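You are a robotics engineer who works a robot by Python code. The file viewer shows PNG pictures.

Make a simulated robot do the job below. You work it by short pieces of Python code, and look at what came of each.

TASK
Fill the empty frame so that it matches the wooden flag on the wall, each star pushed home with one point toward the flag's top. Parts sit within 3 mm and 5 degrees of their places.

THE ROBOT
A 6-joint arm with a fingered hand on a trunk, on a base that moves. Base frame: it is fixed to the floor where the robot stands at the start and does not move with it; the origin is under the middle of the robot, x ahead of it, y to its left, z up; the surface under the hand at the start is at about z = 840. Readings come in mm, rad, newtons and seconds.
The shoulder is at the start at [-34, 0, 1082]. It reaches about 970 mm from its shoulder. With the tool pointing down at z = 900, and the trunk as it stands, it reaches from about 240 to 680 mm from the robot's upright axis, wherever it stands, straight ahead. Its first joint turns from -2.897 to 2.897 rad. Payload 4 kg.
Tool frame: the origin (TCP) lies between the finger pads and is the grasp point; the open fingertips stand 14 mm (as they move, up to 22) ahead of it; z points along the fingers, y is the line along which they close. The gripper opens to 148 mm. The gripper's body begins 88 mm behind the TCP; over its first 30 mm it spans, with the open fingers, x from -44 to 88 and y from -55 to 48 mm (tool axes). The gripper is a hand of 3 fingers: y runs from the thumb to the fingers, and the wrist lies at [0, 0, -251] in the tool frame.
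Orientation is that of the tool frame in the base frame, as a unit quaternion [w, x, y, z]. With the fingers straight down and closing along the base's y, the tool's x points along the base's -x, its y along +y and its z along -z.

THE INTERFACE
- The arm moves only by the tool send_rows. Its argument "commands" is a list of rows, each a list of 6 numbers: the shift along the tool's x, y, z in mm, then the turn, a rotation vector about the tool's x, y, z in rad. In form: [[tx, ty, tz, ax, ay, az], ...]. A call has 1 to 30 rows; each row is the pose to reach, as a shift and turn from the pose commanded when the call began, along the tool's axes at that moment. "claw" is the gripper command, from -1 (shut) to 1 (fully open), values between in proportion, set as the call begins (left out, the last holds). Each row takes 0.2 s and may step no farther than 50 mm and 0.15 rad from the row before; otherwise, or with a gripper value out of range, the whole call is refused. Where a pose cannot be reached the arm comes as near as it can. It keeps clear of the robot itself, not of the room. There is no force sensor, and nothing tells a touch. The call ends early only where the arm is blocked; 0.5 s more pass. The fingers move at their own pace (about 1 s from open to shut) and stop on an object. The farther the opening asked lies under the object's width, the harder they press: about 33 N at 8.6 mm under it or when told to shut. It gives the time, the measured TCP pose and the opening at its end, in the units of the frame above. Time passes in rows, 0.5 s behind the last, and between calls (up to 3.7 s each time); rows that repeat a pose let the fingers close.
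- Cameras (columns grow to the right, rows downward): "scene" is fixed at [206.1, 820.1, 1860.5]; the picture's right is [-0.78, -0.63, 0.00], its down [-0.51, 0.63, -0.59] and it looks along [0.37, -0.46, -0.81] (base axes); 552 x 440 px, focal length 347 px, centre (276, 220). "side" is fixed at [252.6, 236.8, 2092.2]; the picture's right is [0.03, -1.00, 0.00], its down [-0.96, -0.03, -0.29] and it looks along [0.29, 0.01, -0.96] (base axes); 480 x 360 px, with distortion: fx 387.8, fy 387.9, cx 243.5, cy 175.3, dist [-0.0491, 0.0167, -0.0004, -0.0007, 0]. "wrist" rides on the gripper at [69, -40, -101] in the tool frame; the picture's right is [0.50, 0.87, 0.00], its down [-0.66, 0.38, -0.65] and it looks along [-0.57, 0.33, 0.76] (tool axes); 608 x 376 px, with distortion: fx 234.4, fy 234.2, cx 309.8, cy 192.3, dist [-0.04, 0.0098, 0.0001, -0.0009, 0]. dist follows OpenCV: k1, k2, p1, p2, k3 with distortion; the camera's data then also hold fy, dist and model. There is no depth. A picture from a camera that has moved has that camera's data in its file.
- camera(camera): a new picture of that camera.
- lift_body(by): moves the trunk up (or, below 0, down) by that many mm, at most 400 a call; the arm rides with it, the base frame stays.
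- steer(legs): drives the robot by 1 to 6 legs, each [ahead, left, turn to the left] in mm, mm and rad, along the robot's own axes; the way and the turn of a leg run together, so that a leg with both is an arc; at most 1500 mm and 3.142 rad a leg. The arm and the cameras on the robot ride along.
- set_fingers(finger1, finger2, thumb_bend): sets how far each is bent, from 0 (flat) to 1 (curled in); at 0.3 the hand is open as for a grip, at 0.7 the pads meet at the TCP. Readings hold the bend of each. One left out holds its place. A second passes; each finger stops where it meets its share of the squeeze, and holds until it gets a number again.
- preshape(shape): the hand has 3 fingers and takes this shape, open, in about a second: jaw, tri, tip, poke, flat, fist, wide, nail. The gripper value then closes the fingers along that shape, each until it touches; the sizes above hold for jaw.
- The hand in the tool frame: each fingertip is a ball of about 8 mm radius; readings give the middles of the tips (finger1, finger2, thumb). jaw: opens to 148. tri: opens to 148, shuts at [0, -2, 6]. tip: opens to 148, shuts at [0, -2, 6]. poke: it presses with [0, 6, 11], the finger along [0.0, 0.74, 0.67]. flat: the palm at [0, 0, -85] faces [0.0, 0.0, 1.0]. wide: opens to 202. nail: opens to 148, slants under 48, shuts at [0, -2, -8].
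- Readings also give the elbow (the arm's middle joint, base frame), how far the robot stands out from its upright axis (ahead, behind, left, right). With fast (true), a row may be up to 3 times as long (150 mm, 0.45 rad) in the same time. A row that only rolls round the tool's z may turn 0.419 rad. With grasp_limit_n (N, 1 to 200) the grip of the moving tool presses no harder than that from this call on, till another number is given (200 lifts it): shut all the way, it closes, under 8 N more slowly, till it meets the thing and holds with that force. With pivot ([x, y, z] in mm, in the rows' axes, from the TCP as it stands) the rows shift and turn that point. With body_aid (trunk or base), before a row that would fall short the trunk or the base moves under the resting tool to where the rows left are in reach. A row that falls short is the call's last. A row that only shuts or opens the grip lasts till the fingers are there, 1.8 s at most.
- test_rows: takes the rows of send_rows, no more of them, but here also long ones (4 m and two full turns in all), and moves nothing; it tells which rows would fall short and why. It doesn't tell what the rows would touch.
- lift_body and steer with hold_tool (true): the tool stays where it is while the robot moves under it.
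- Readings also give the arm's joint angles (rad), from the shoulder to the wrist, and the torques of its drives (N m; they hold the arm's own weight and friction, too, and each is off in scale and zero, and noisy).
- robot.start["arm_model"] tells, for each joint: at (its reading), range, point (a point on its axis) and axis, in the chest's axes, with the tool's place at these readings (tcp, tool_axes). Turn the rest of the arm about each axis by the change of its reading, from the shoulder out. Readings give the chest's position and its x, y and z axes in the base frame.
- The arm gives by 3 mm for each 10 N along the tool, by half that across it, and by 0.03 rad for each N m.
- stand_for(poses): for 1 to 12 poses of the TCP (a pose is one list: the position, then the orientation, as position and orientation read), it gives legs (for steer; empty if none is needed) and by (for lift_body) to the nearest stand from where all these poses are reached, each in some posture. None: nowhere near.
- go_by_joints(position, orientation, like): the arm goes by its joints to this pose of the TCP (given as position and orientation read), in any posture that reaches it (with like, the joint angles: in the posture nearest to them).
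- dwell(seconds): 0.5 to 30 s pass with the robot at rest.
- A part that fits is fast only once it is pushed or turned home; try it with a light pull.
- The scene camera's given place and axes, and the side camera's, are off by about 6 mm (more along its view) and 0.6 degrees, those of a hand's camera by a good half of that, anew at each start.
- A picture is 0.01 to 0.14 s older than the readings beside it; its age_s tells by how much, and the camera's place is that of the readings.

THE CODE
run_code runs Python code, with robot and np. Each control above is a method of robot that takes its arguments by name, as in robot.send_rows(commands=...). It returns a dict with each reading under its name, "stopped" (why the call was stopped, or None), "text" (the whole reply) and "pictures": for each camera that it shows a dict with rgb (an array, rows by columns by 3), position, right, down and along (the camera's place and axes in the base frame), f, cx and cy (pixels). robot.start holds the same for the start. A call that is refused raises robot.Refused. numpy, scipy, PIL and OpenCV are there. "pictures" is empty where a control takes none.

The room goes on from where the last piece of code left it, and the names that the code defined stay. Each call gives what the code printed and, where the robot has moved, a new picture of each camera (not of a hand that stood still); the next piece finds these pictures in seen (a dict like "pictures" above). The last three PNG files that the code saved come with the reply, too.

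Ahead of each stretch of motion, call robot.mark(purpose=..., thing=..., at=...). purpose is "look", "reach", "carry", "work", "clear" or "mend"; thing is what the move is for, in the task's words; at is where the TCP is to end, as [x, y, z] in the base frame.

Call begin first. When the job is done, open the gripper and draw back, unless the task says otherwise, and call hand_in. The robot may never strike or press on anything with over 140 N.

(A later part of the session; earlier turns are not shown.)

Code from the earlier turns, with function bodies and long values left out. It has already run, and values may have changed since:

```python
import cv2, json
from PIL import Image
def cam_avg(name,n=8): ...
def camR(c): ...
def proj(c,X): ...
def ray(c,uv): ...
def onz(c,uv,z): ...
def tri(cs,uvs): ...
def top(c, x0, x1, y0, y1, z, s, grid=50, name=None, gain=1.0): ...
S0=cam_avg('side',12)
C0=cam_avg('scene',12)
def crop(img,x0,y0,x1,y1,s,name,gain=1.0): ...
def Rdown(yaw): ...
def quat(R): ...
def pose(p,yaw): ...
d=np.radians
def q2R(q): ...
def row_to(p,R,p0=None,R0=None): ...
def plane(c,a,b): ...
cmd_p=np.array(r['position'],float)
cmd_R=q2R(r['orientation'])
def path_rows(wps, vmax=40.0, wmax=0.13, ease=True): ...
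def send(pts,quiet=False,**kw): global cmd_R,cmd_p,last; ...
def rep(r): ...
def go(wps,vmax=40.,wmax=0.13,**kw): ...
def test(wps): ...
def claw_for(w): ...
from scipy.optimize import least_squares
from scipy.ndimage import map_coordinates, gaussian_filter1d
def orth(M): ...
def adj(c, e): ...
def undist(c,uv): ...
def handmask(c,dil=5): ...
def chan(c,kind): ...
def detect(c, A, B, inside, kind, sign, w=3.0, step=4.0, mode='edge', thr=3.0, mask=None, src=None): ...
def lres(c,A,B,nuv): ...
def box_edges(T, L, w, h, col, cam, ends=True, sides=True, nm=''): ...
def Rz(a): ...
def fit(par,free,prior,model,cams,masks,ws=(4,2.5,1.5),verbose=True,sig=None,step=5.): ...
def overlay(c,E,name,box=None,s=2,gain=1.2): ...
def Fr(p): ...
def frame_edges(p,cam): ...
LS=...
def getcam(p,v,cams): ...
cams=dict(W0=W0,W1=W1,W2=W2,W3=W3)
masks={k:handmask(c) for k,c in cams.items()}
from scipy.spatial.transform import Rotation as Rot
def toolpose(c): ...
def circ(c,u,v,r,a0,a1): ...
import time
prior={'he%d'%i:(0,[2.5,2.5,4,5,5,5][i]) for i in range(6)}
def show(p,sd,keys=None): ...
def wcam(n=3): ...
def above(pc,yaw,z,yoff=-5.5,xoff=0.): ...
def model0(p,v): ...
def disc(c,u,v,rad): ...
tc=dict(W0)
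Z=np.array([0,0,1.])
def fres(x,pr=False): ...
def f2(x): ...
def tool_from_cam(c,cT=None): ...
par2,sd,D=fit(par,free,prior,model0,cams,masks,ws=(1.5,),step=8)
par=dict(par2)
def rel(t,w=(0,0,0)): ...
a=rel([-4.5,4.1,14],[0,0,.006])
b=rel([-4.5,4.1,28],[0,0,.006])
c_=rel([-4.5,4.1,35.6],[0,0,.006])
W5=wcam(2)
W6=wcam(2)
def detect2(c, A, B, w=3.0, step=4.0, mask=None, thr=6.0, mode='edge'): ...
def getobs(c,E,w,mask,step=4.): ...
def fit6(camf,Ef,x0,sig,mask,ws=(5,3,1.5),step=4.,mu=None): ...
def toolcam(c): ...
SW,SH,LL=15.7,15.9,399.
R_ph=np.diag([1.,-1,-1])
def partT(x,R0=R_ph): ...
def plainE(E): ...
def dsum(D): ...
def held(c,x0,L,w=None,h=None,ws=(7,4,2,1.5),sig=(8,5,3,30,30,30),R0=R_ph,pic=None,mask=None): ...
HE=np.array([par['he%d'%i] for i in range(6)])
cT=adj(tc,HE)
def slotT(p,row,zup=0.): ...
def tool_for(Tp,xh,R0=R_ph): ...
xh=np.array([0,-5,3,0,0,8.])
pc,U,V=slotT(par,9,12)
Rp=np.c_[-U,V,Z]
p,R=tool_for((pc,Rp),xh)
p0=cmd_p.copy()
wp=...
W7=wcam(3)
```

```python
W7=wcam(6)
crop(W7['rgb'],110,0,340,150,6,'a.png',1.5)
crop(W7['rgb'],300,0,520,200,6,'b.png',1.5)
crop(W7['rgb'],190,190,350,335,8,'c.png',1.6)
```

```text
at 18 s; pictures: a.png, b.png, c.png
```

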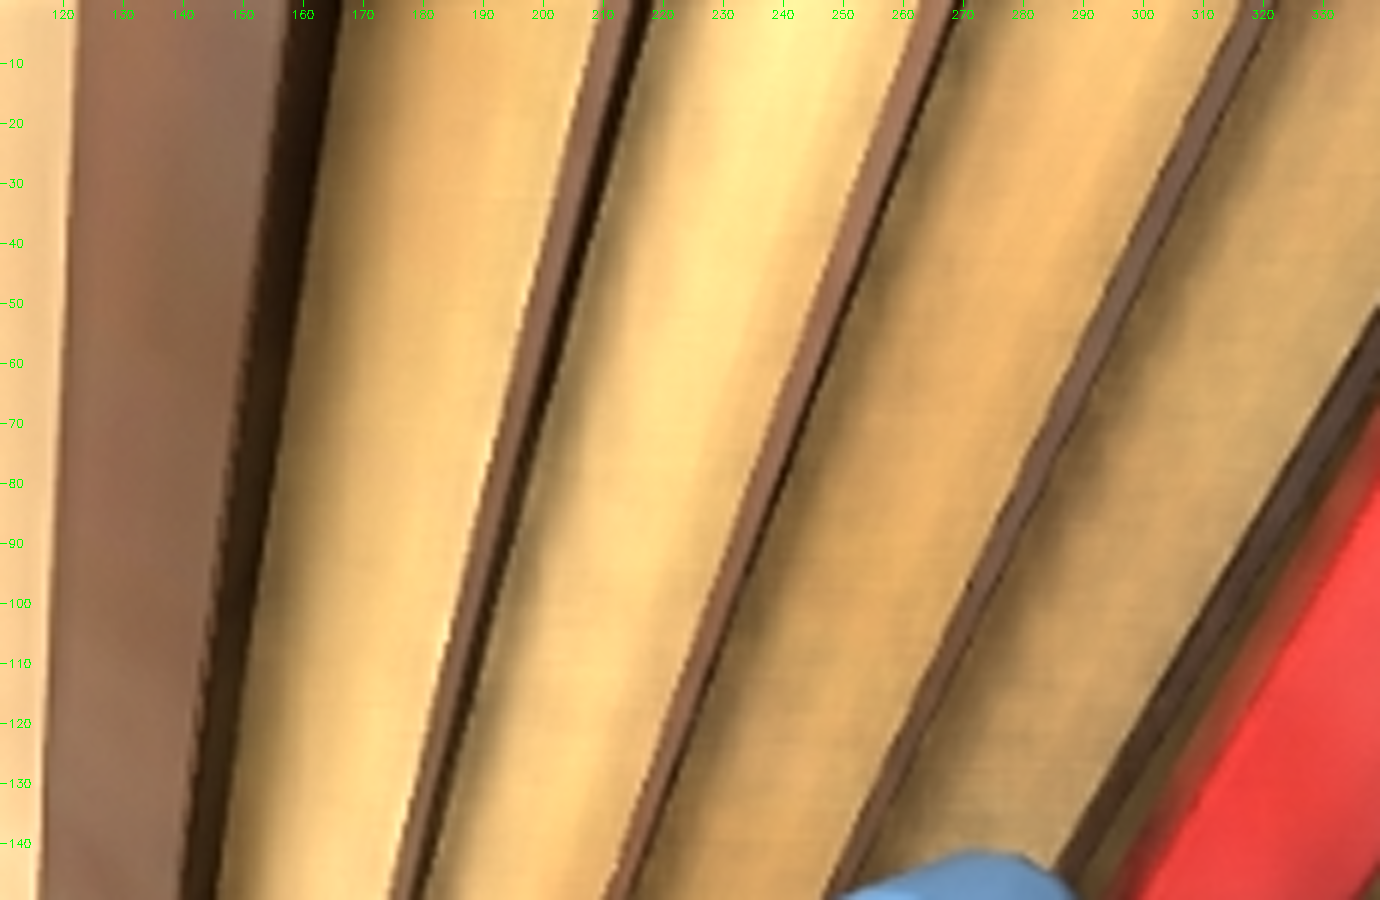

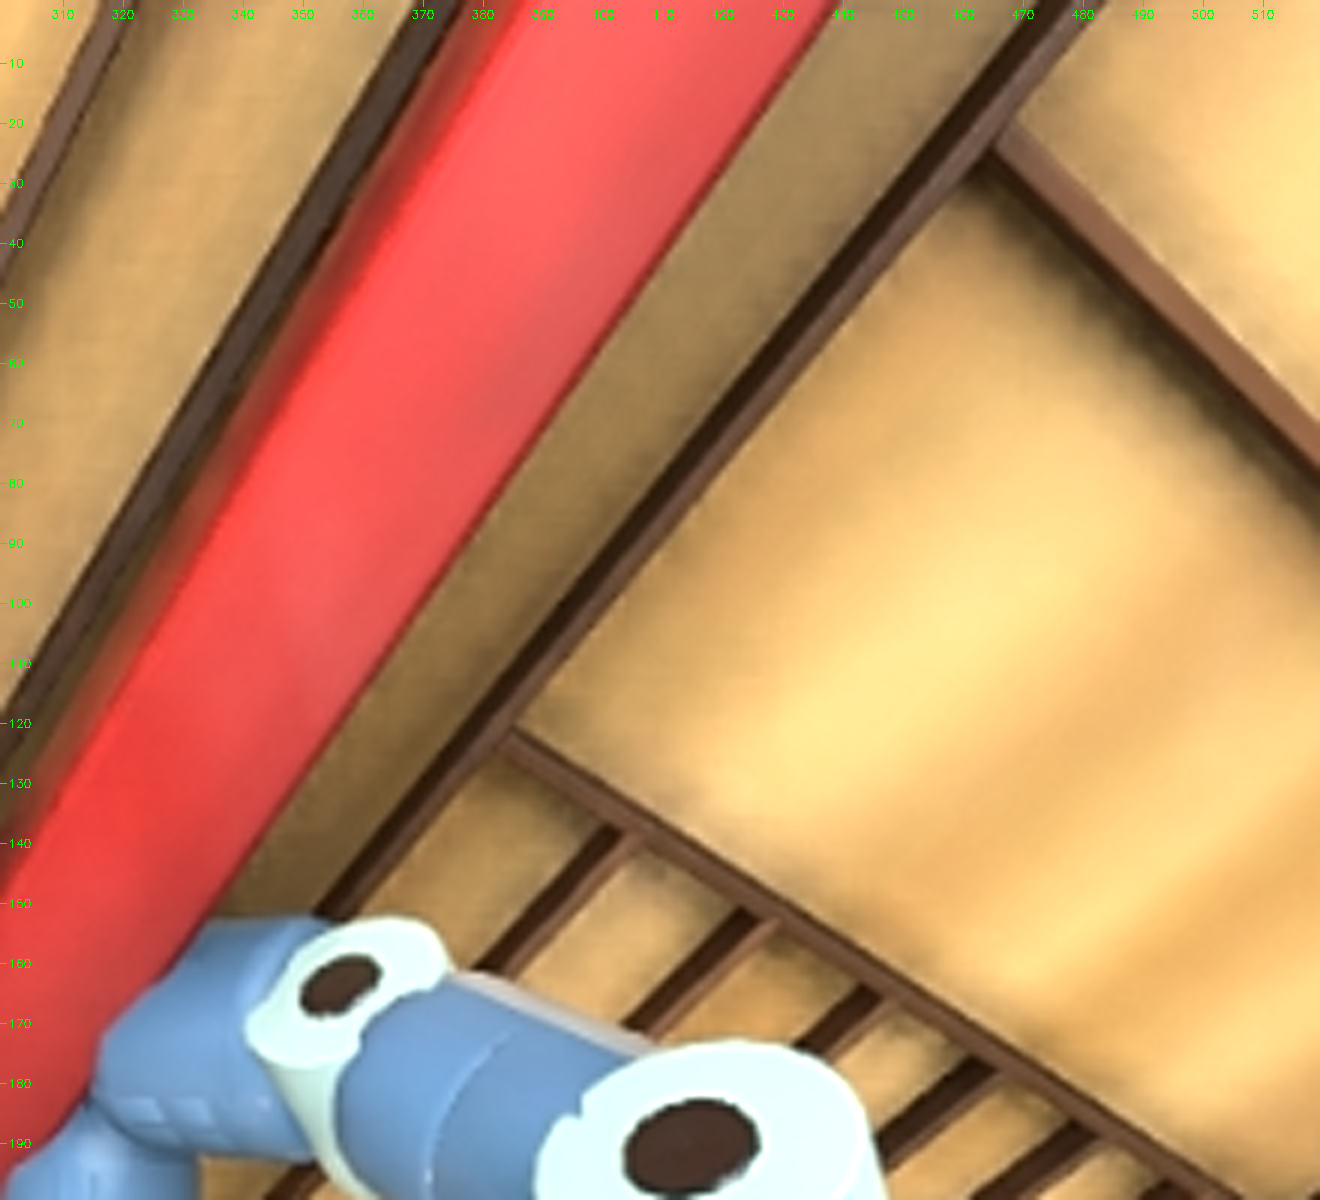

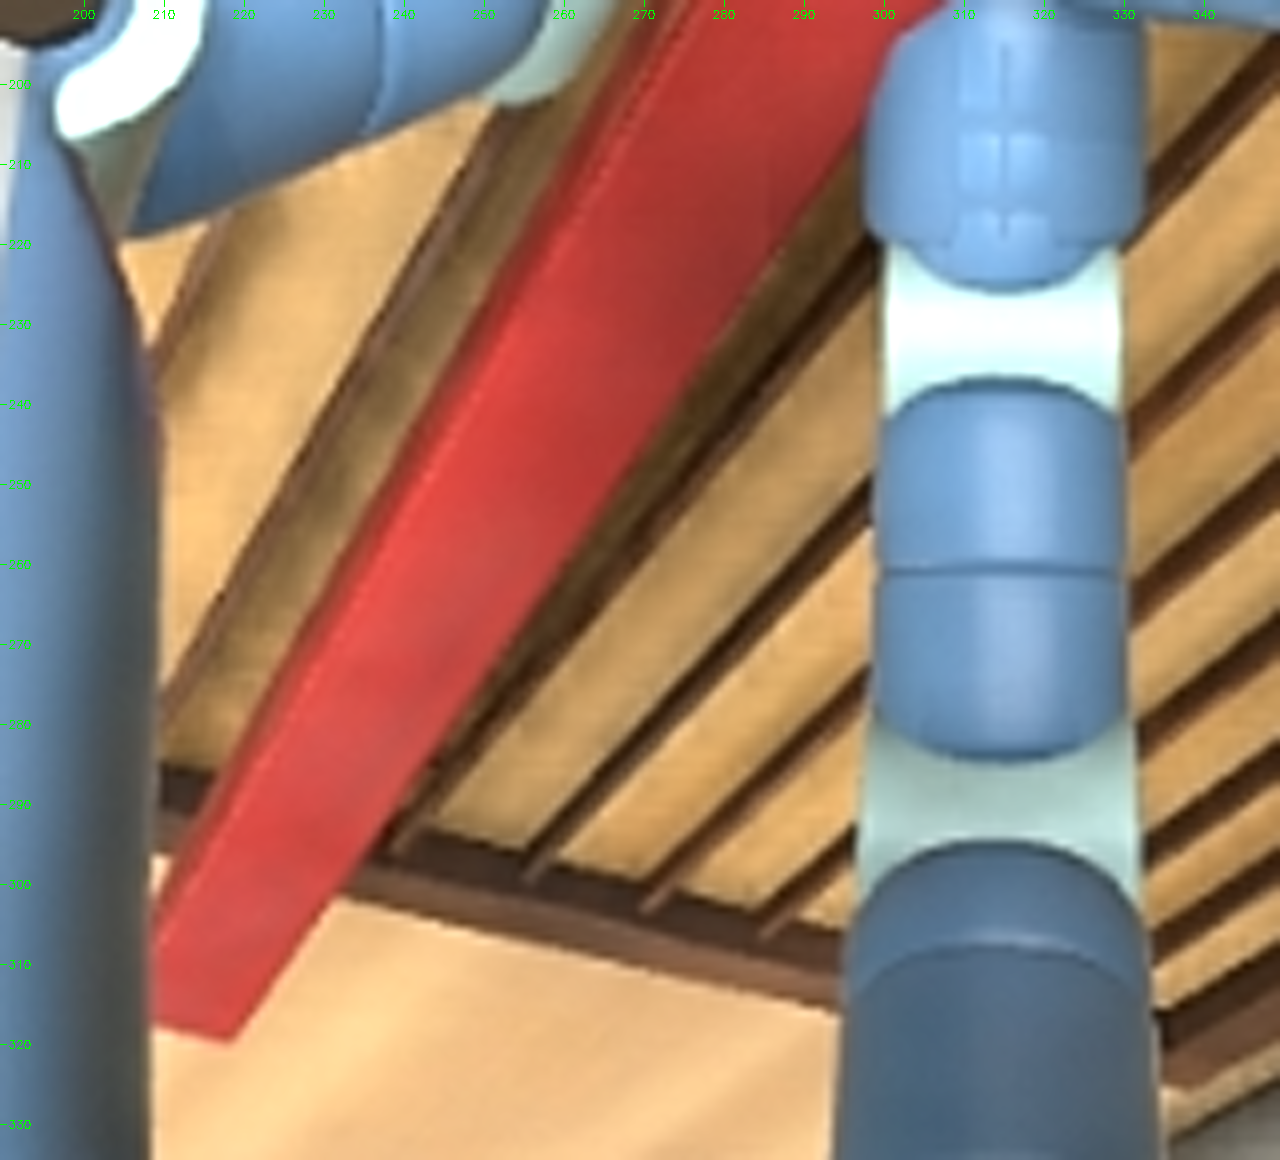

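```python
def frame_fine(p,cam,skip=()):
    o,U,V=Fr(p); f=lambda u,v,z:o+U*u+V*v+Z*z; E={}
    Lf,pt,cw,hr,rw,rh,t,g=p['Lf'],p['pt'],p['cw'],p['hr'],p['rw'],p['rh'],p['t'],p['g']; H=13*pt
    cu,cv,cz=(cam-o)@U,(cam-o)@V,(cam-o)[2]
    def bar(nm,along,a0,a1,c0,c1,h,cc,lo=True,hi=True,DD=None):
        F=(lambda a,b,z:f(a,b,z)) if along=='u' else (lambda a,b,z:f(b,a,z)); W=V if along=='u' else U
        if lo: z=0 if cc<c0 else h; E[nm+'a']=(F(a0,c0,z),F(a1,c0,z),-W,'g',1)
        if hi: z=0 if cc>c1 else h; E[nm+'b']=(F(a0,c1,z),F(a1,c1,z),W,'g',1)
    for i in range(1,13): bar('rib%d'%i,'u',cw+6 if i<7 else 6,Lf-12,i*pt-t/2,i*pt+t/2,hr,cv)
    for j in (1,2,3): bar('div%d'%j,'v',6,7*pt-6,p['c%d'%j]-t/2,p['c%d'%j]+t/2,hr,cu)
    bar('T','u',6,Lf-8,g-rw,g,rh,cv,lo=cv>g-rw); bar('B','u',6,Lf-8,H-g,H-g+rw,rh,cv,hi=cv<H-g+rw)
    bar('L','v',6,H-6,-rw,0,rh,cu,lo=cu>-rw); bar('R','v',6,H-6,Lf,Lf+rw,rh,cu,hi=cu<Lf+rw)
    return E
def redmask(c,dil=4):
    im=np.asarray(c['rgb'],float); m=(im[...,0]>2.1*im[...,1])&(im[...,0]>70)&(im[...,2]>0.75*im[...,1])
    m=cv2.morphologyEx(m.astype(np.uint8),cv2.MORPH_OPEN,np.ones((3,3),np.uint8))
    return cv2.dilate(m,np.ones((2*dil+1,2*dil+1),np.uint8))>0
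cams['W7']=W7; masks['W7']=handmask(W7)|redmask(W7,5)
par.update(t=2.,c1=53.3,c2=106.8,c3=160.5,cw=160.5,g=1.,Lf=400.)
for i in range(6): par['W7_%d'%i]=0.
overlay(getcam(par,'W7',cams),frame_fine(par,getcam(par,'W7',cams)['position']),'a.png')
Image.fromarray((masks['W7']*255).astype(np.uint8)).save('b.png')
```

```text
at 18 s; pictures: a.png, b.png
```

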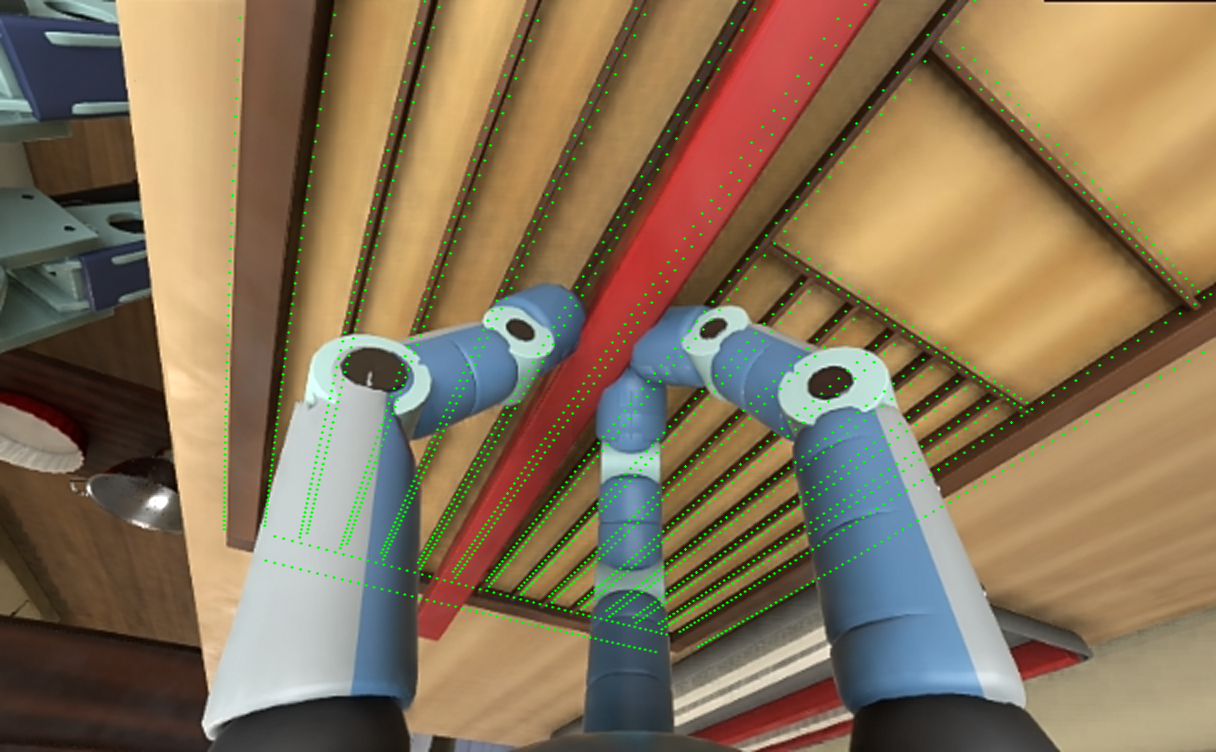

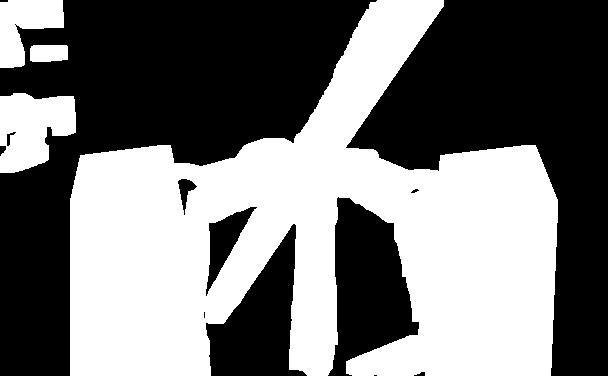

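```python
cams['S0']=S0; cams['C0']=C0
def frame_far(p,cam,v):
    o,U,V=Fr(p); f=lambda u,v,z:o+U*u+V*v+Z*z; E={}
    Lf,pt,cw,hr,rw,rh=p['Lf'],p['pt'],p['c3'],p['hr'],p['rw'],p['rh']; H=13*pt
    for i in range(1,13): E['rib%d'%i]=(f(cw+8 if i<7 else 8,i*pt,hr/2),f(Lf-12,i*pt,hr/2),V,'lum',1,'line')
    for j in (1,2,3): E['div%d'%j]=(f(p['c%d'%j],8,hr/2),f(p['c%d'%j],7*pt-8,hr/2),U,'lum',1,'line')
    cu,cv=(cam-o)@U,(cam-o)@V; b=p['gb'+v[0]]; g=p['g']+b
    E['inT']=(f(6,g,0 if cv>g else rh),f(Lf-8,g,0 if cv>g else rh),V,'g',1)
    E['inB']=(f(6,H-g,0 if cv<H-g else rh),f(Lf-8,H-g,0 if cv<H-g else rh),-V,'g',1)
    E['inL']=(f(b,6,0 if cu>b else rh),f(b,H-6,0 if cu>b else rh),U,'g',1)
    E['inR']=(f(Lf-b,6,0 if cu<Lf-b else rh),f(Lf-b,H-6,0 if cu<Lf-b else rh),-U,'g',1)
    return E
def model1(p,v):
    c=getcam(p,v,cams); E={}
    if v=='W7': return c,frame_fine(p,c['position'])
    if v in('W0','W1','W2','S0','C0'): E.update(frame_far(p,c['position'],v))
    for k in LS:
        sw=p['sw']+p.get('sb'+v[0],0)
        B=box_edges((np.array([p[k+'x'],p[k+'y'],p['zt']]),Rz(d(p[k+'a']))),p['LL'],sw,p['sh'],k[0].lower(),c['position'],sides=(k in('R3','R2') or v in('W3','W4')),nm=k)
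        if v in('S0','C0'): B={a:b for a,b in B.items() if a[2] in 'te' or (a[2]=='b' and k[0]=='R')}
        E.update(B)
    return c,E
par.update(gbW=.5,gbS=.5,gbC=.5,sbS=0.,sbC=0.)
# start the fixed cameras from point matches
o,U,V=Fr(par); H=13*par['pt']
Xs=np.array([o,o+U*400,o+U*400+V*H,o+V*H]+[np.r_[par[k+'x'],par[k+'y'],par['zt']]+s*199.5*Rz(d(par[k+'a']))[:,0] for k,s in(('W2',-1),('W2',1),('W1',-1),('W1',1))])
uvS=np.array([(208,165.5),(325.5,181.5),(318.5,254),(195,237),(299.3,151.5),(417,164),(309.7,116.5),(424.5,130)])
uvC=np.array([(257.3,248.3),(332.5,187.3),(383.3,223.5),(309,295.7),(297.3,186),(357.7,136.6),(277.3,165.3),(338.7,121.3)])
for n,c,uv in(('si',S0,uvS),('sc',C0,uvC)):
    s=least_squares(lambda e:np.r_[(proj(adj(c,e),Xs)-uv).ravel()/.7,e/[6,6,10,10,10,10]],np.zeros(6)); print(n,s.x.round(1),s.fun[:16].round(1))
    for i in range(6): par[n+str(i)]=s.x[i]; prior[n+str(i)]=(0,[6,6,10,10,10,10][i])
fr=['W7_%d'%i for i in range(6)]
pp,sd,D=fit(par,fr,{k:(0,5) for k in fr},model1,{'W7':W7},masks,ws=(6,3)); show(pp,sd)
par=pp
free=['fx','fy','fz','fa','Lf','pt','c1','c2','c3','t','hr','rw','rh','g','sw','sh','zt','LL','gbW','gbS','gbC','sbS','sbC']+[k+s for k in LS for s in 'xya']+[n+'%d'%i for n in('he','si','sc') for i in range(6)]
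for v in ('W0','W1','W2','W3','W4','W7'):
    for i in range(6):
        k=v+'_%d'%i; free.append(k); prior[k]=(0,.8 if i<3 else 2.)
t0=time.time()
par3,sd,D=fit(par,free,prior,model1,cams,masks,ws=(2.5,1.5),step=8); show(par3,sd); print(time.time()-t0)
overlay(*model1(par3,'W7'),'a.png'); overlay(*model1(par3,'S0'),'b.png',box=(180,85,440,270),s=5); overlay(*model1(par3,'C0'),'c.png',box=(245,105,400,310),s=5)
```

```text
si [ 0.4  1.2 -8.5 -4.3 -3.2  7.7] [ 0.2 -1.   0.5  0.3  0.1  2.2 -0.3 -0.3  0.1 -0.3 -0.7 -0.9  0.7  0.3
 -0.6 -0.3]
sc [-0.9 -2.2 -7.8  4.6  2.3  2.5] [-1.3 -0.7 -0.9 -0.4  1.   0.1  0.2  0.1  0.4  0.4 -0.1  0.2  0.9  0.7
 -0.2 -0.4]
W7 731 mad px 0.58; 
W7_0 2.01(0.08), W7_1 -0.67(0.10), W7_2 -2.15(0.04), W7_3 -5.51(0.44), W7_4 -2.41(0.44), W7_5 2.09(0.40)
W0 406 mad px 0.10; W1 436 mad px 0.09; W2 453 mad px 0.09; W3 394 mad px 0.10; W4 502 mad px 0.17; W7 469 mad px 0.12; S0 337 mad px 0.14; C0 264 mad px 0.10; 
fx 649.43(0.98), fy 371.79(1.06), fz 849.08(0.94), fa -125.08(1.71), Lf 399.44(0.82), pt 18.93(0.03), c1 53.85(0.43), c2 107.84(0.43), c3 161.73(0.48), t 2.32(0.04), hr 3.87(0.09), rw 12.59(0.11), rh 7.24(0.14), g 0.96(0.06), sw 15.71(0.05), sh 15.92(0.07), zt 858.88(0.90), LL 399.46(0.80), gbW 0.58(0.13), gbS 0.71(0.27), gbC 0.02(0.30), sbS -2.03(0.34), sbC -2.59(0.46), R1x 856.60(0.84), R1y -140.60(0.90), R1a -96.62(0.11), W1x 813.62(0.76), W1y -173.81(0.78), W1a -95.46(0.11), R2x 778.10(0.70), R2y -142.36(0.71), R2a -95.65(0.11), R3x 736.18(0.64), R3y -131.64(0.67), R3a -91.00(0.11), W2x 686.51(0.58), W2y -134.37(0.65), W2a -94.73(0.11), W3x 656.23(0.56), W3y -154.25(0.64), W3a -95.70(0.11), he0 0.00(0.52), he1 -1.97(0.61), he2 5.30(0.63), he3 0.38(0.94), he4 -4.35(1.39), he5 6.96(1.48), si0 -3.41(3.49), si1 -3.82(3.90), si2 5.49(2.35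), si3 -9.56(3.06), si4 2.68(2.69), si5 3.25(1.71), sc0 0.70(2.72), sc1 -6.85(2.78), sc2 5.87(2.74), sc3 2.47(2.13), sc4 2.23(1.94), sc5 -0.15(1.90), W0_0 -0.04(0.55), W0_1 -0.24(0.51), W0_2 -0.84(0.47), W0_3 -0.47(1.09), W0_4 -1.94(1.11), W0_5 1.32(0.94), W1_0 0.61(0.56), W1_1 -0.18(0.56), W1_2 1.30(0.49), W1_3 2.11(1.13), W1_4 0.05(1.11), W1_5 0.79(0.92), W2_0 -0.57(0.57), W2_1 -0.40(0.55), W2_2 -0.90(0.48), W2_3 1.98(1.12), W2_4 0.37(1.14), W2_5 1.66(0.90), W3_0 0.95(0.55), W3_1 -0.48(0.53), W3_2 0.57(0.53), W3_3 0.54(1.30), W3_4 -0.40(1.23), W3_5 -3.56(1.09), W4_0 0.36(0.54), W4_1 -0.31(0.51), W4_2 -0.39(0.53), W4_3 0.48(1.19), W4_4 -0.18(1.16), W4_5 -1.92(1.03), W7_0 -0.43(0.63), W7_1 0.90(0.64), W7_2 -0.33(0.49), W7_3 -3.18(0.99), W7_4 0.27(1.01), W7_5 1.43(0.97)
61.32700800895691
at 18 s; pictures: a.png, b.png, c.png
```

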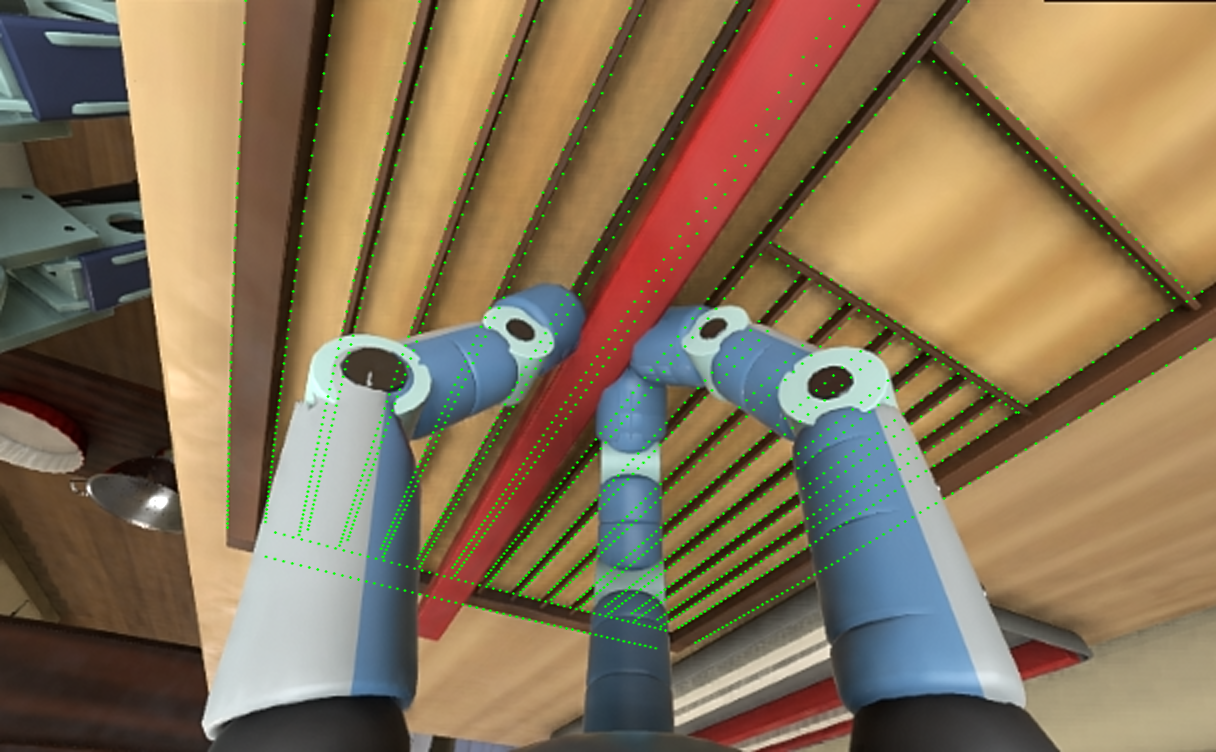

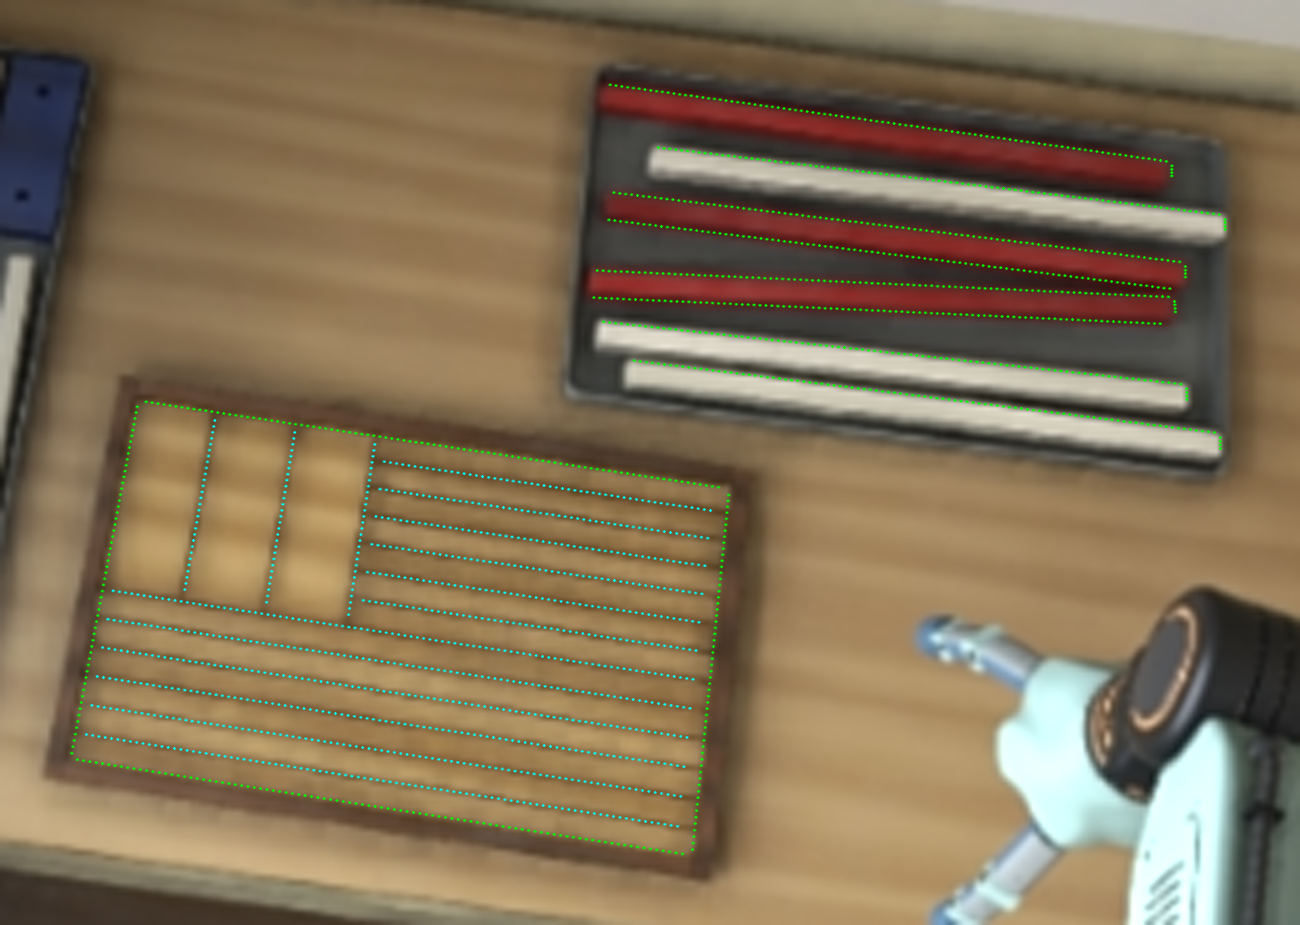

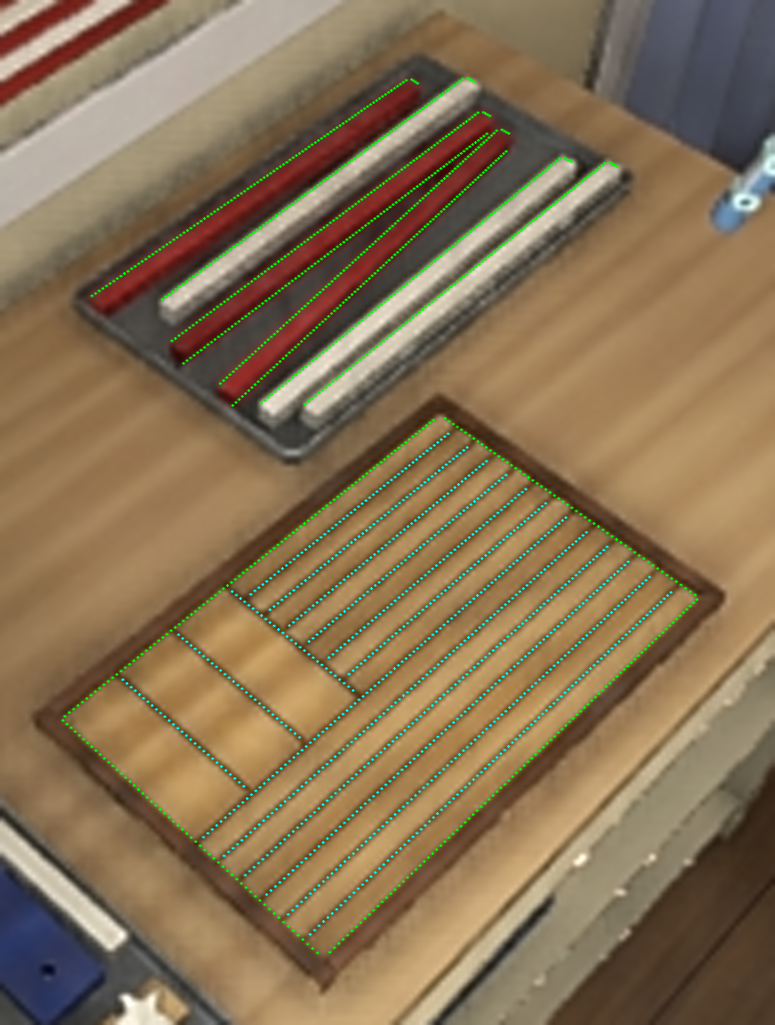

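```python
par=dict(par3); HE=np.array([par['he%d'%i] for i in range(6)]); cT=adj(tc,HE)
SI=np.array([par['si%d'%i] for i in range(6)]); SC=np.array([par['sc%d'%i] for i in range(6)])
cams['W5']=W5; masks['W5']=handmask(W5); fr=['W5_%d'%i for i in range(6)]
for k in fr: par[k]=0.
pp,sd,D=fit(par,fr,{k:(0,3) for k in fr},model1,{'W5':W5},masks,ws=(5,3,1.5)); show(pp,sd)
c5=getcam(pp,'W5',cams); p,R=tool_from_cam(c5)
X=np.array([pp['R3x'],pp['R3y'],pp['zt']]); Rp=Rz(d(pp['R3a'])+np.pi)
x5=np.r_[R.T@(X-p),1000*Rot.from_matrix(R.T@Rp@R_ph.T).as_rotvec()]; print(x5.round(2))
c=toolcam(W5); E=plainE(box_edges(partT(x5),399.5,16,16,'r',c['position']))
o=getobs(c,E,3,handmask(W5,3),step=12)
for k in o: print(k,np.round(lres(c,E[k][0],E[k][1],o[k]),1))
crop(W5['rgb'],340,0,460,70,11,'a.png',1.4); crop(W5['rgb'],195,255,275,325,12,'b.png',1.6); crop(W5['rgb'],100,0,300,100,7,'c.png',1.0)
```

```text
W5 650 mad px 0.29; 
W5_0 -2.12(0.24), W5_1 0.67(0.35), W5_2 0.69(0.25), W5_3 2.70(0.67), W5_4 0.76(0.52), W5_5 -3.56(0.49)
[ 1.21 -7.63  3.02  4.62 -0.98  2.91]
c1 [0.1 0.4 0.2 0.4 0.6 0.3 0.5 0.3 0.7 1.1 1.1 1.2 1.1 1.2 1.1 1.1 1.2 1.3
 1.3 1.4 1.2 1.2 1.2 1.1 1.6 1.3 1.6 1.5 1.6]
b1 [1.1 0.3 0.2 0.2 0.2 0.1 0.1 0.2 0.2 0.5 0.2 0.1 0.2 0.2 0.3 0.3 0.4 0.3
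 0.3 0.2 0.2 0.2 0.3 0.2 0.2 0.2]
t-1 [-0.3 -0.4 -0.3 -0.3 -0.2 -0.3 -0.2 -0.3 -0.1  0.2 -0.2 -0.2 -0.  -0.3
 -0.2 -0.1 -1.3 -1.4 -1.5 -1.7 -1.9 -1.9 -2.1 -2.  -2.  -2.1 -2.2 -2.1
 -2.2]
e-1 [-0.4 -0.3]
at 18 s; pictures: a.png, b.png, c.png
```

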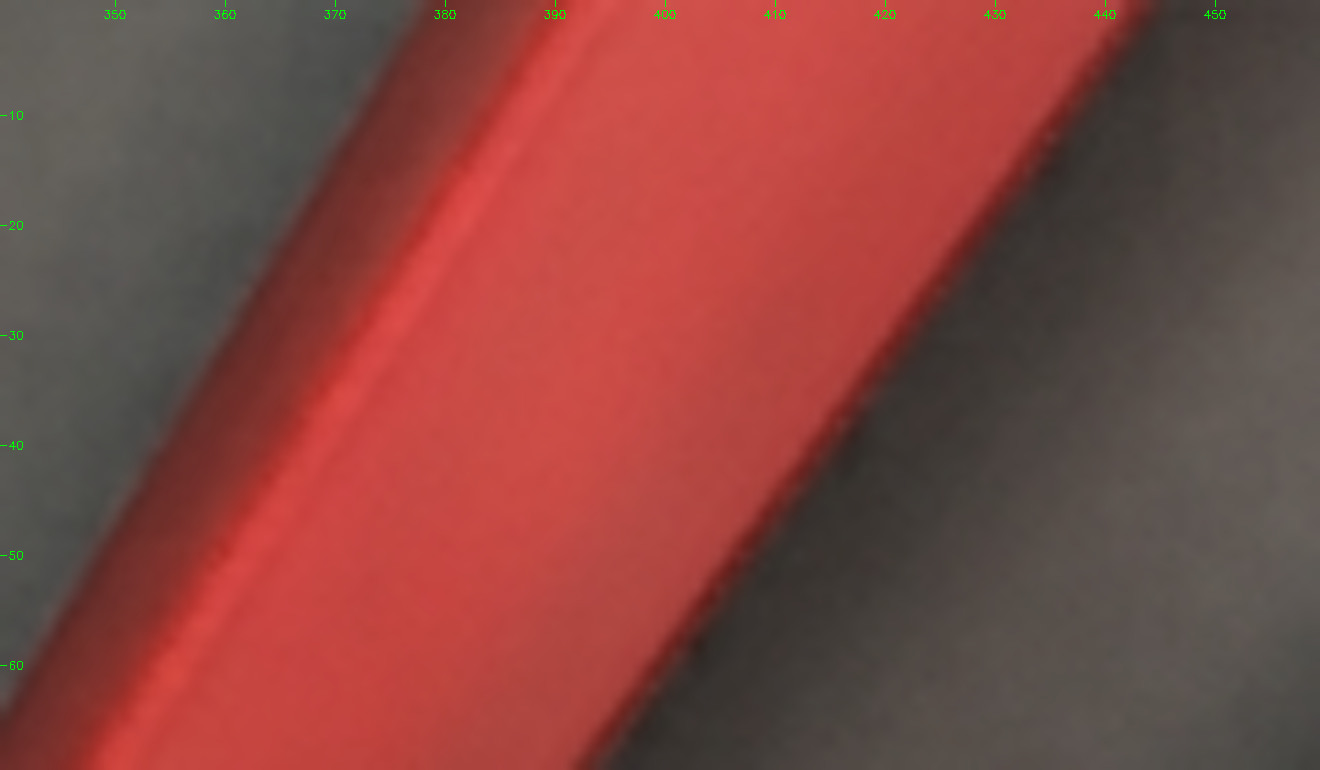

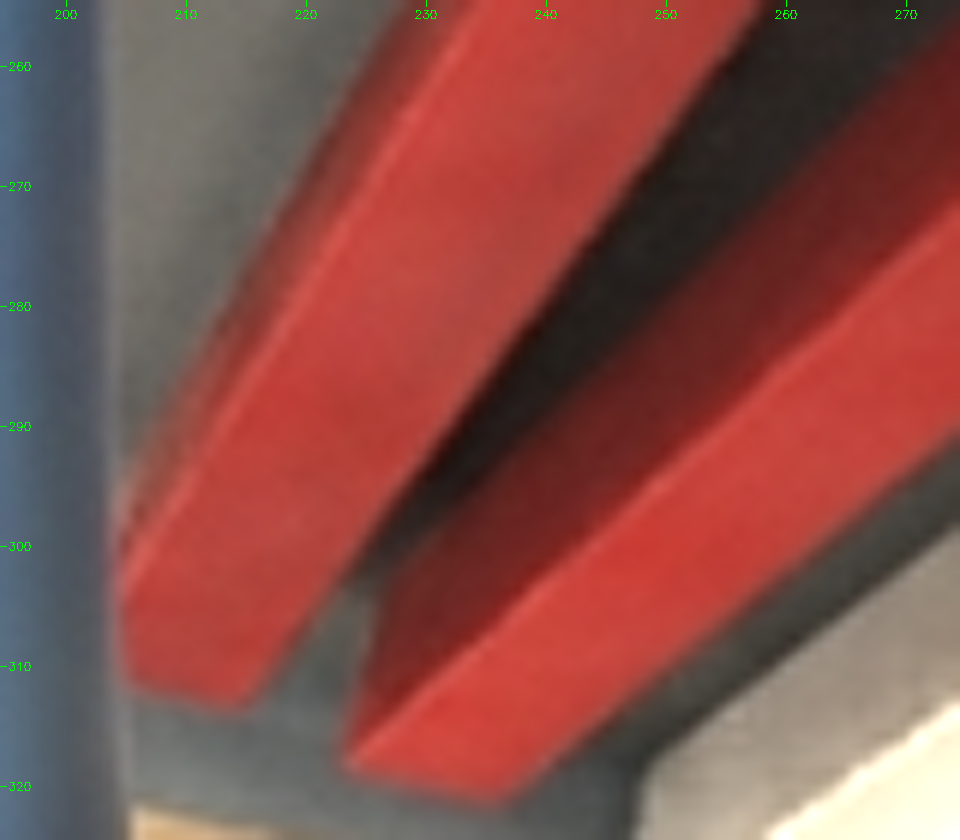

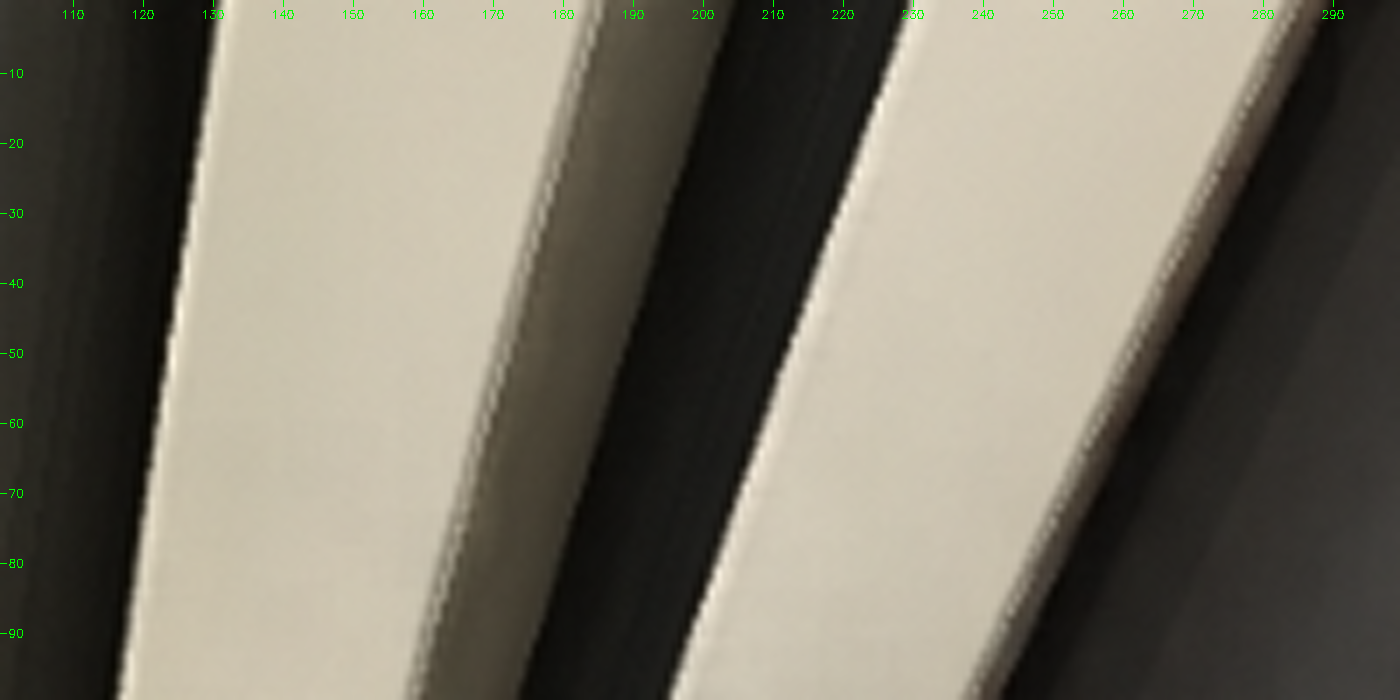

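```python
def plot(curves,name,xr,W=1400,H=300):
    ims=[]
    for lab,x,ys in curves:
        im=np.full((H,W,3),255,np.uint8)
        for t in np.arange(np.ceil(xr[0]),xr[1]+.1,1):
            q=int((t-xr[0])/(xr[1]-xr[0])*(W-1)); cv2.line(im,(q,0),(q,H),(215,215,215),1); cv2.putText(im,'%d'%t,(q-8,H-4),0,.4,(0,0,0),1)
        for y,col in zip(ys,((220,0,0),(0,160,0),(0,0,220))):
            cv2.polylines(im,[np.c_[(x-xr[0])/(xr[1]-xr[0])*(W-1),H-18-y/255*(H-25)].astype(np.int32)],False,col,1,cv2.LINE_AA)
        cv2.putText(im,lab,(5,14),0,.5,(0,0,0),1); ims.append(im)
    Image.fromarray(np.vstack(ims)).save(name)
def prof(c,img,T,xs,ys):
    X=T[0]+xs[:,None,None]*T[1][:,0]+ys[None,:,None]*T[1][:,1]; uv=proj(c,X)
    return [map_coordinates(np.asarray(img,float)[...,k],[uv[...,1],uv[...,0]],order=3).mean(0) for k in range(3)]
ys=np.arange(-16,16,.05); cur=[]
for k,xr in(('R3',(45,75)),('W2',(25,60)),('W3',(30,62)),('R2',(70,100))):
    T=(np.array([pp[k+'x'],pp[k+'y'],pp['zt']]),Rz(d(pp[k+'a'])+np.pi)); cl=T[1].T@(c5['position']-T[0])
    cur.append(('%s cam %s'%(k,cl.round(1)),ys,prof(c5,W5['rgb'],T,np.linspace(*xr,40),ys)))
plot(cur,'a.png',(-16,16),H=260)
```

```text
at 18 s; pictures: a.png
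```

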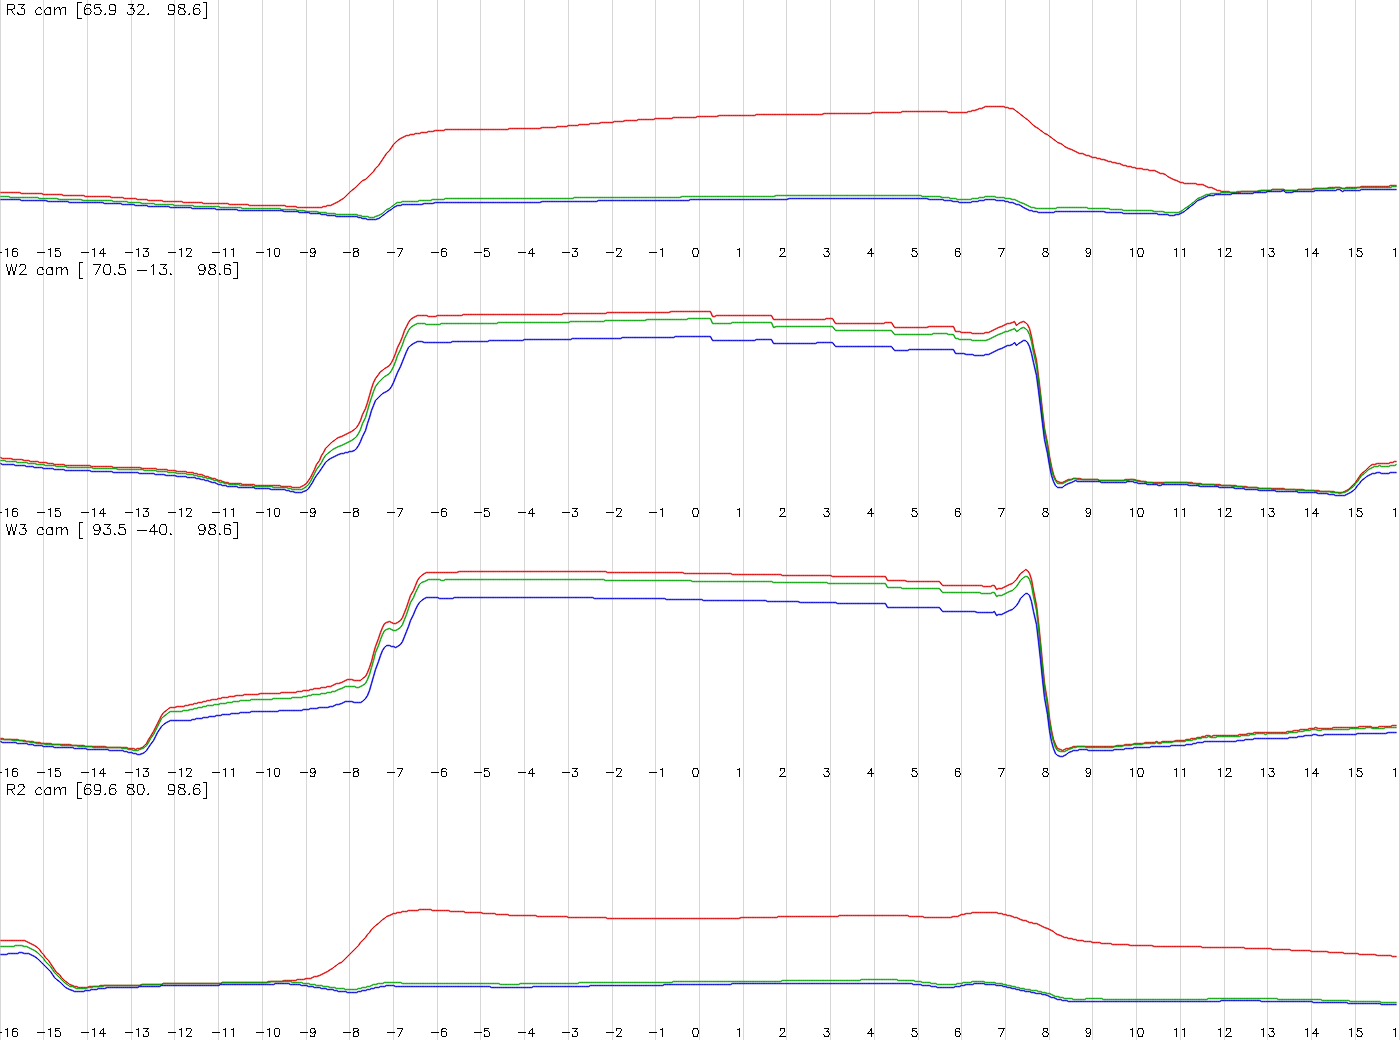

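```python
SW,SH,RB=15.95,15.9,1.3
def rbox(T,L,w,h,cam,infl=0.,crease=True,spec=None):
    p,R=T; f=lambda x,y,z:p+R@np.array([x,y,z]); E={}; cl=R.T@(cam-p); r=RB
    def pair(ax,half,other,tag):
        F=(lambda a,b,z:f(a,b,z)) if ax==1 else (lambda a,b,z:f(b,a,z)); m=other
        for s in (1,-1):
            slope=(s*cl[ax]-half)/cl[2]; top=slope<=0
            ce=np.array([half-r,-r if top else -h+r]); v=np.array([s*cl[ax],cl[2]])-ce; v/=np.linalg.norm(v); n=np.array([v[1],-v[0]])
            q=ce+(r+infl)*n; ins=-(s*R[:,ax]*n[0]+R[:,2]*n[1])
            E[tag+('t' if top else 'b')+'%d'%s]=(F(-m,s*q[0],q[1]),F(m,s*q[0],q[1]),ins)+(spec or (None,1))
            if crease and slope>0.1:
                E[tag+'c%d'%s]=(F(-m,s*(half-.29*r),-.29*r),F(m,s*(half-.29*r),-.29*r),ins,None,1)
    pair(1,w/2,L/2-5,'s'); pair(0,L/2,w/2-3,'e'); return E
def framecam(c,mask,par=None,ws=(4,2,1.5),verbose=True,x0=None):
    par=par or globals()['par']; c0=adj(c,HE); cam=c0['position']; E=frame_fine(par,cam)
    x,sd,D=fit6(lambda x:adj(c0,x),lambda x:E,np.zeros(6) if x0 is None else x0,[1,1,1,3,3,3],mask,ws,step=6,mu=np.zeros(6))
    a=np.concatenate(list(D.values()))
    if verbose: print('frame cam',x.round(2),sd.round(2),len(a),'mad %.2f'%(1.48*np.median(abs(a))))
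    return adj(c0,x)
def fitmulti(views_,Ef,x0,sig,ws,mu=None):
    x=np.array(x0,float); mu=x.copy() if mu is None else np.array(mu,float); sig=np.array(sig,float)
    for w in ws:
        O=[getobs(c,Ef(x,i),w*ww,m,st) for i,(c,m,ww,st,sc) in enumerate(views_)]
        def res(x,det=False):
            out=[];DD=[]
            for i,(c,m,ww,st,sc) in enumerate(views_):
                E=Ef(x,i); D={k:(lres(c,E[k][0],E[k][1],n) if k in E else np.zeros(len(n))) for k,n in O[i].items()}; DD.append(D)
                for k,v in D.items():
                    s=max(sc,w*ww/6)*(2 if 'c' in k else 1); a=v/s; out.append(min(1,np.sqrt((10 if k[0]=='s' else 2)/len(v)))*np.sign(a)*np.sqrt(2*np.log1p(a*a/2)))
            return DD if det else np.r_[np.concatenate(out),(x-mu)/sig]
        so=least_squares(res,x,x_scale=np.minimum(sig,5),max_nfev=30); x=so.x
    return x,np.sqrt(np.diag(np.linalg.inv(so.jac.T@so.jac))),res(x,True)
def slotR(p):
    o,U,V=Fr(p); return np.c_[-U,V,Z]
def slotpose(x,row):
    # x: offsets from the seated pose: along (left +), across (toward robot +), up; roll, pitch, yaw (mrad)
    pc,U,V=slotT(par,row); R=slotR(par); return pc+R@np.array(x[:3]),R@Rot.from_rotvec(np.array(x[3:6])/1000).as_matrix()
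def armmask(c):
    im=np.asarray(c['rgb'],float); r,g,b=im[...,0],im[...,1],im[...,2]
    m=((g>r+3)&(b>r-3))|((b>r+10))
    return cv2.dilate(m.astype(np.uint8),np.ones((7,7),np.uint8))>0
S7=cam_avg('side',6); C7=cam_avg('scene',6)
c7=framecam(W7,masks['W7'])
Vw=[(c7,handmask(W7,3),1,4,.3),(adj(C7,SC),armmask(C7),.4,2,.2),(adj(S7,SI),armmask(S7),.4,2,.2)]
def Ef(x,i): return rbox(slotpose(x,9),399.5,SW,SH,Vw[i][0]['position'],infl=x[6+i],crease=(i==0),spec=None if i==0 else ('g',-1))
x,sd,DD=fitmulti(Vw,Ef,[0,0,11,0,0,0,0,0,0],[4,4,3,150,30,15,.1,1,1],(6,4,2.5,2))
print(x.round(2),sd.round(2)); [print(dsum(D)) for D in DD]
overlay(Vw[0][0],{k:e[:2] for k,e in Ef(x,0).items()},'a.png',box=(190,0,460,335),s=3.5)
overlay(Vw[1][0],{k:e[:2] for k,e in Ef(x,1).items()},'b.png',box=(275,190,385,295),s=10,gain=1.4)
overlay(Vw[2][0],{k:e[:2] for k,e in Ef(x,2).items()},'c.png',box=(185,190,265,240),s=14,gain=1.4)
```

```text
frame cam [-0.41  0.91 -0.32 -3.14  0.2   1.31] [0.05 0.06 0.02 0.27 0.27 0.25] 623 mad 0.12
[ -0.7   -0.18  11.46 -35.71  13.41  30.06   0.07   0.7    2.18] [ 0.63  0.25  0.8  10.57  3.91  1.2   0.09  0.2   0.2 ]
sb1:71/-0.02/0.11 sc1:82/-0.14/0.26 st-1:75/0.05/0.19
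sb1:24/0.07/0.26 st-1:28/0.07/0.23 eb1:2/-0.10/0.20 et-1:2/0.14/0.23
sb1:19/0.08/0.27 st-1:17/0.14/0.25
at 18 s; pictures: a.png, b.png, c.png
```

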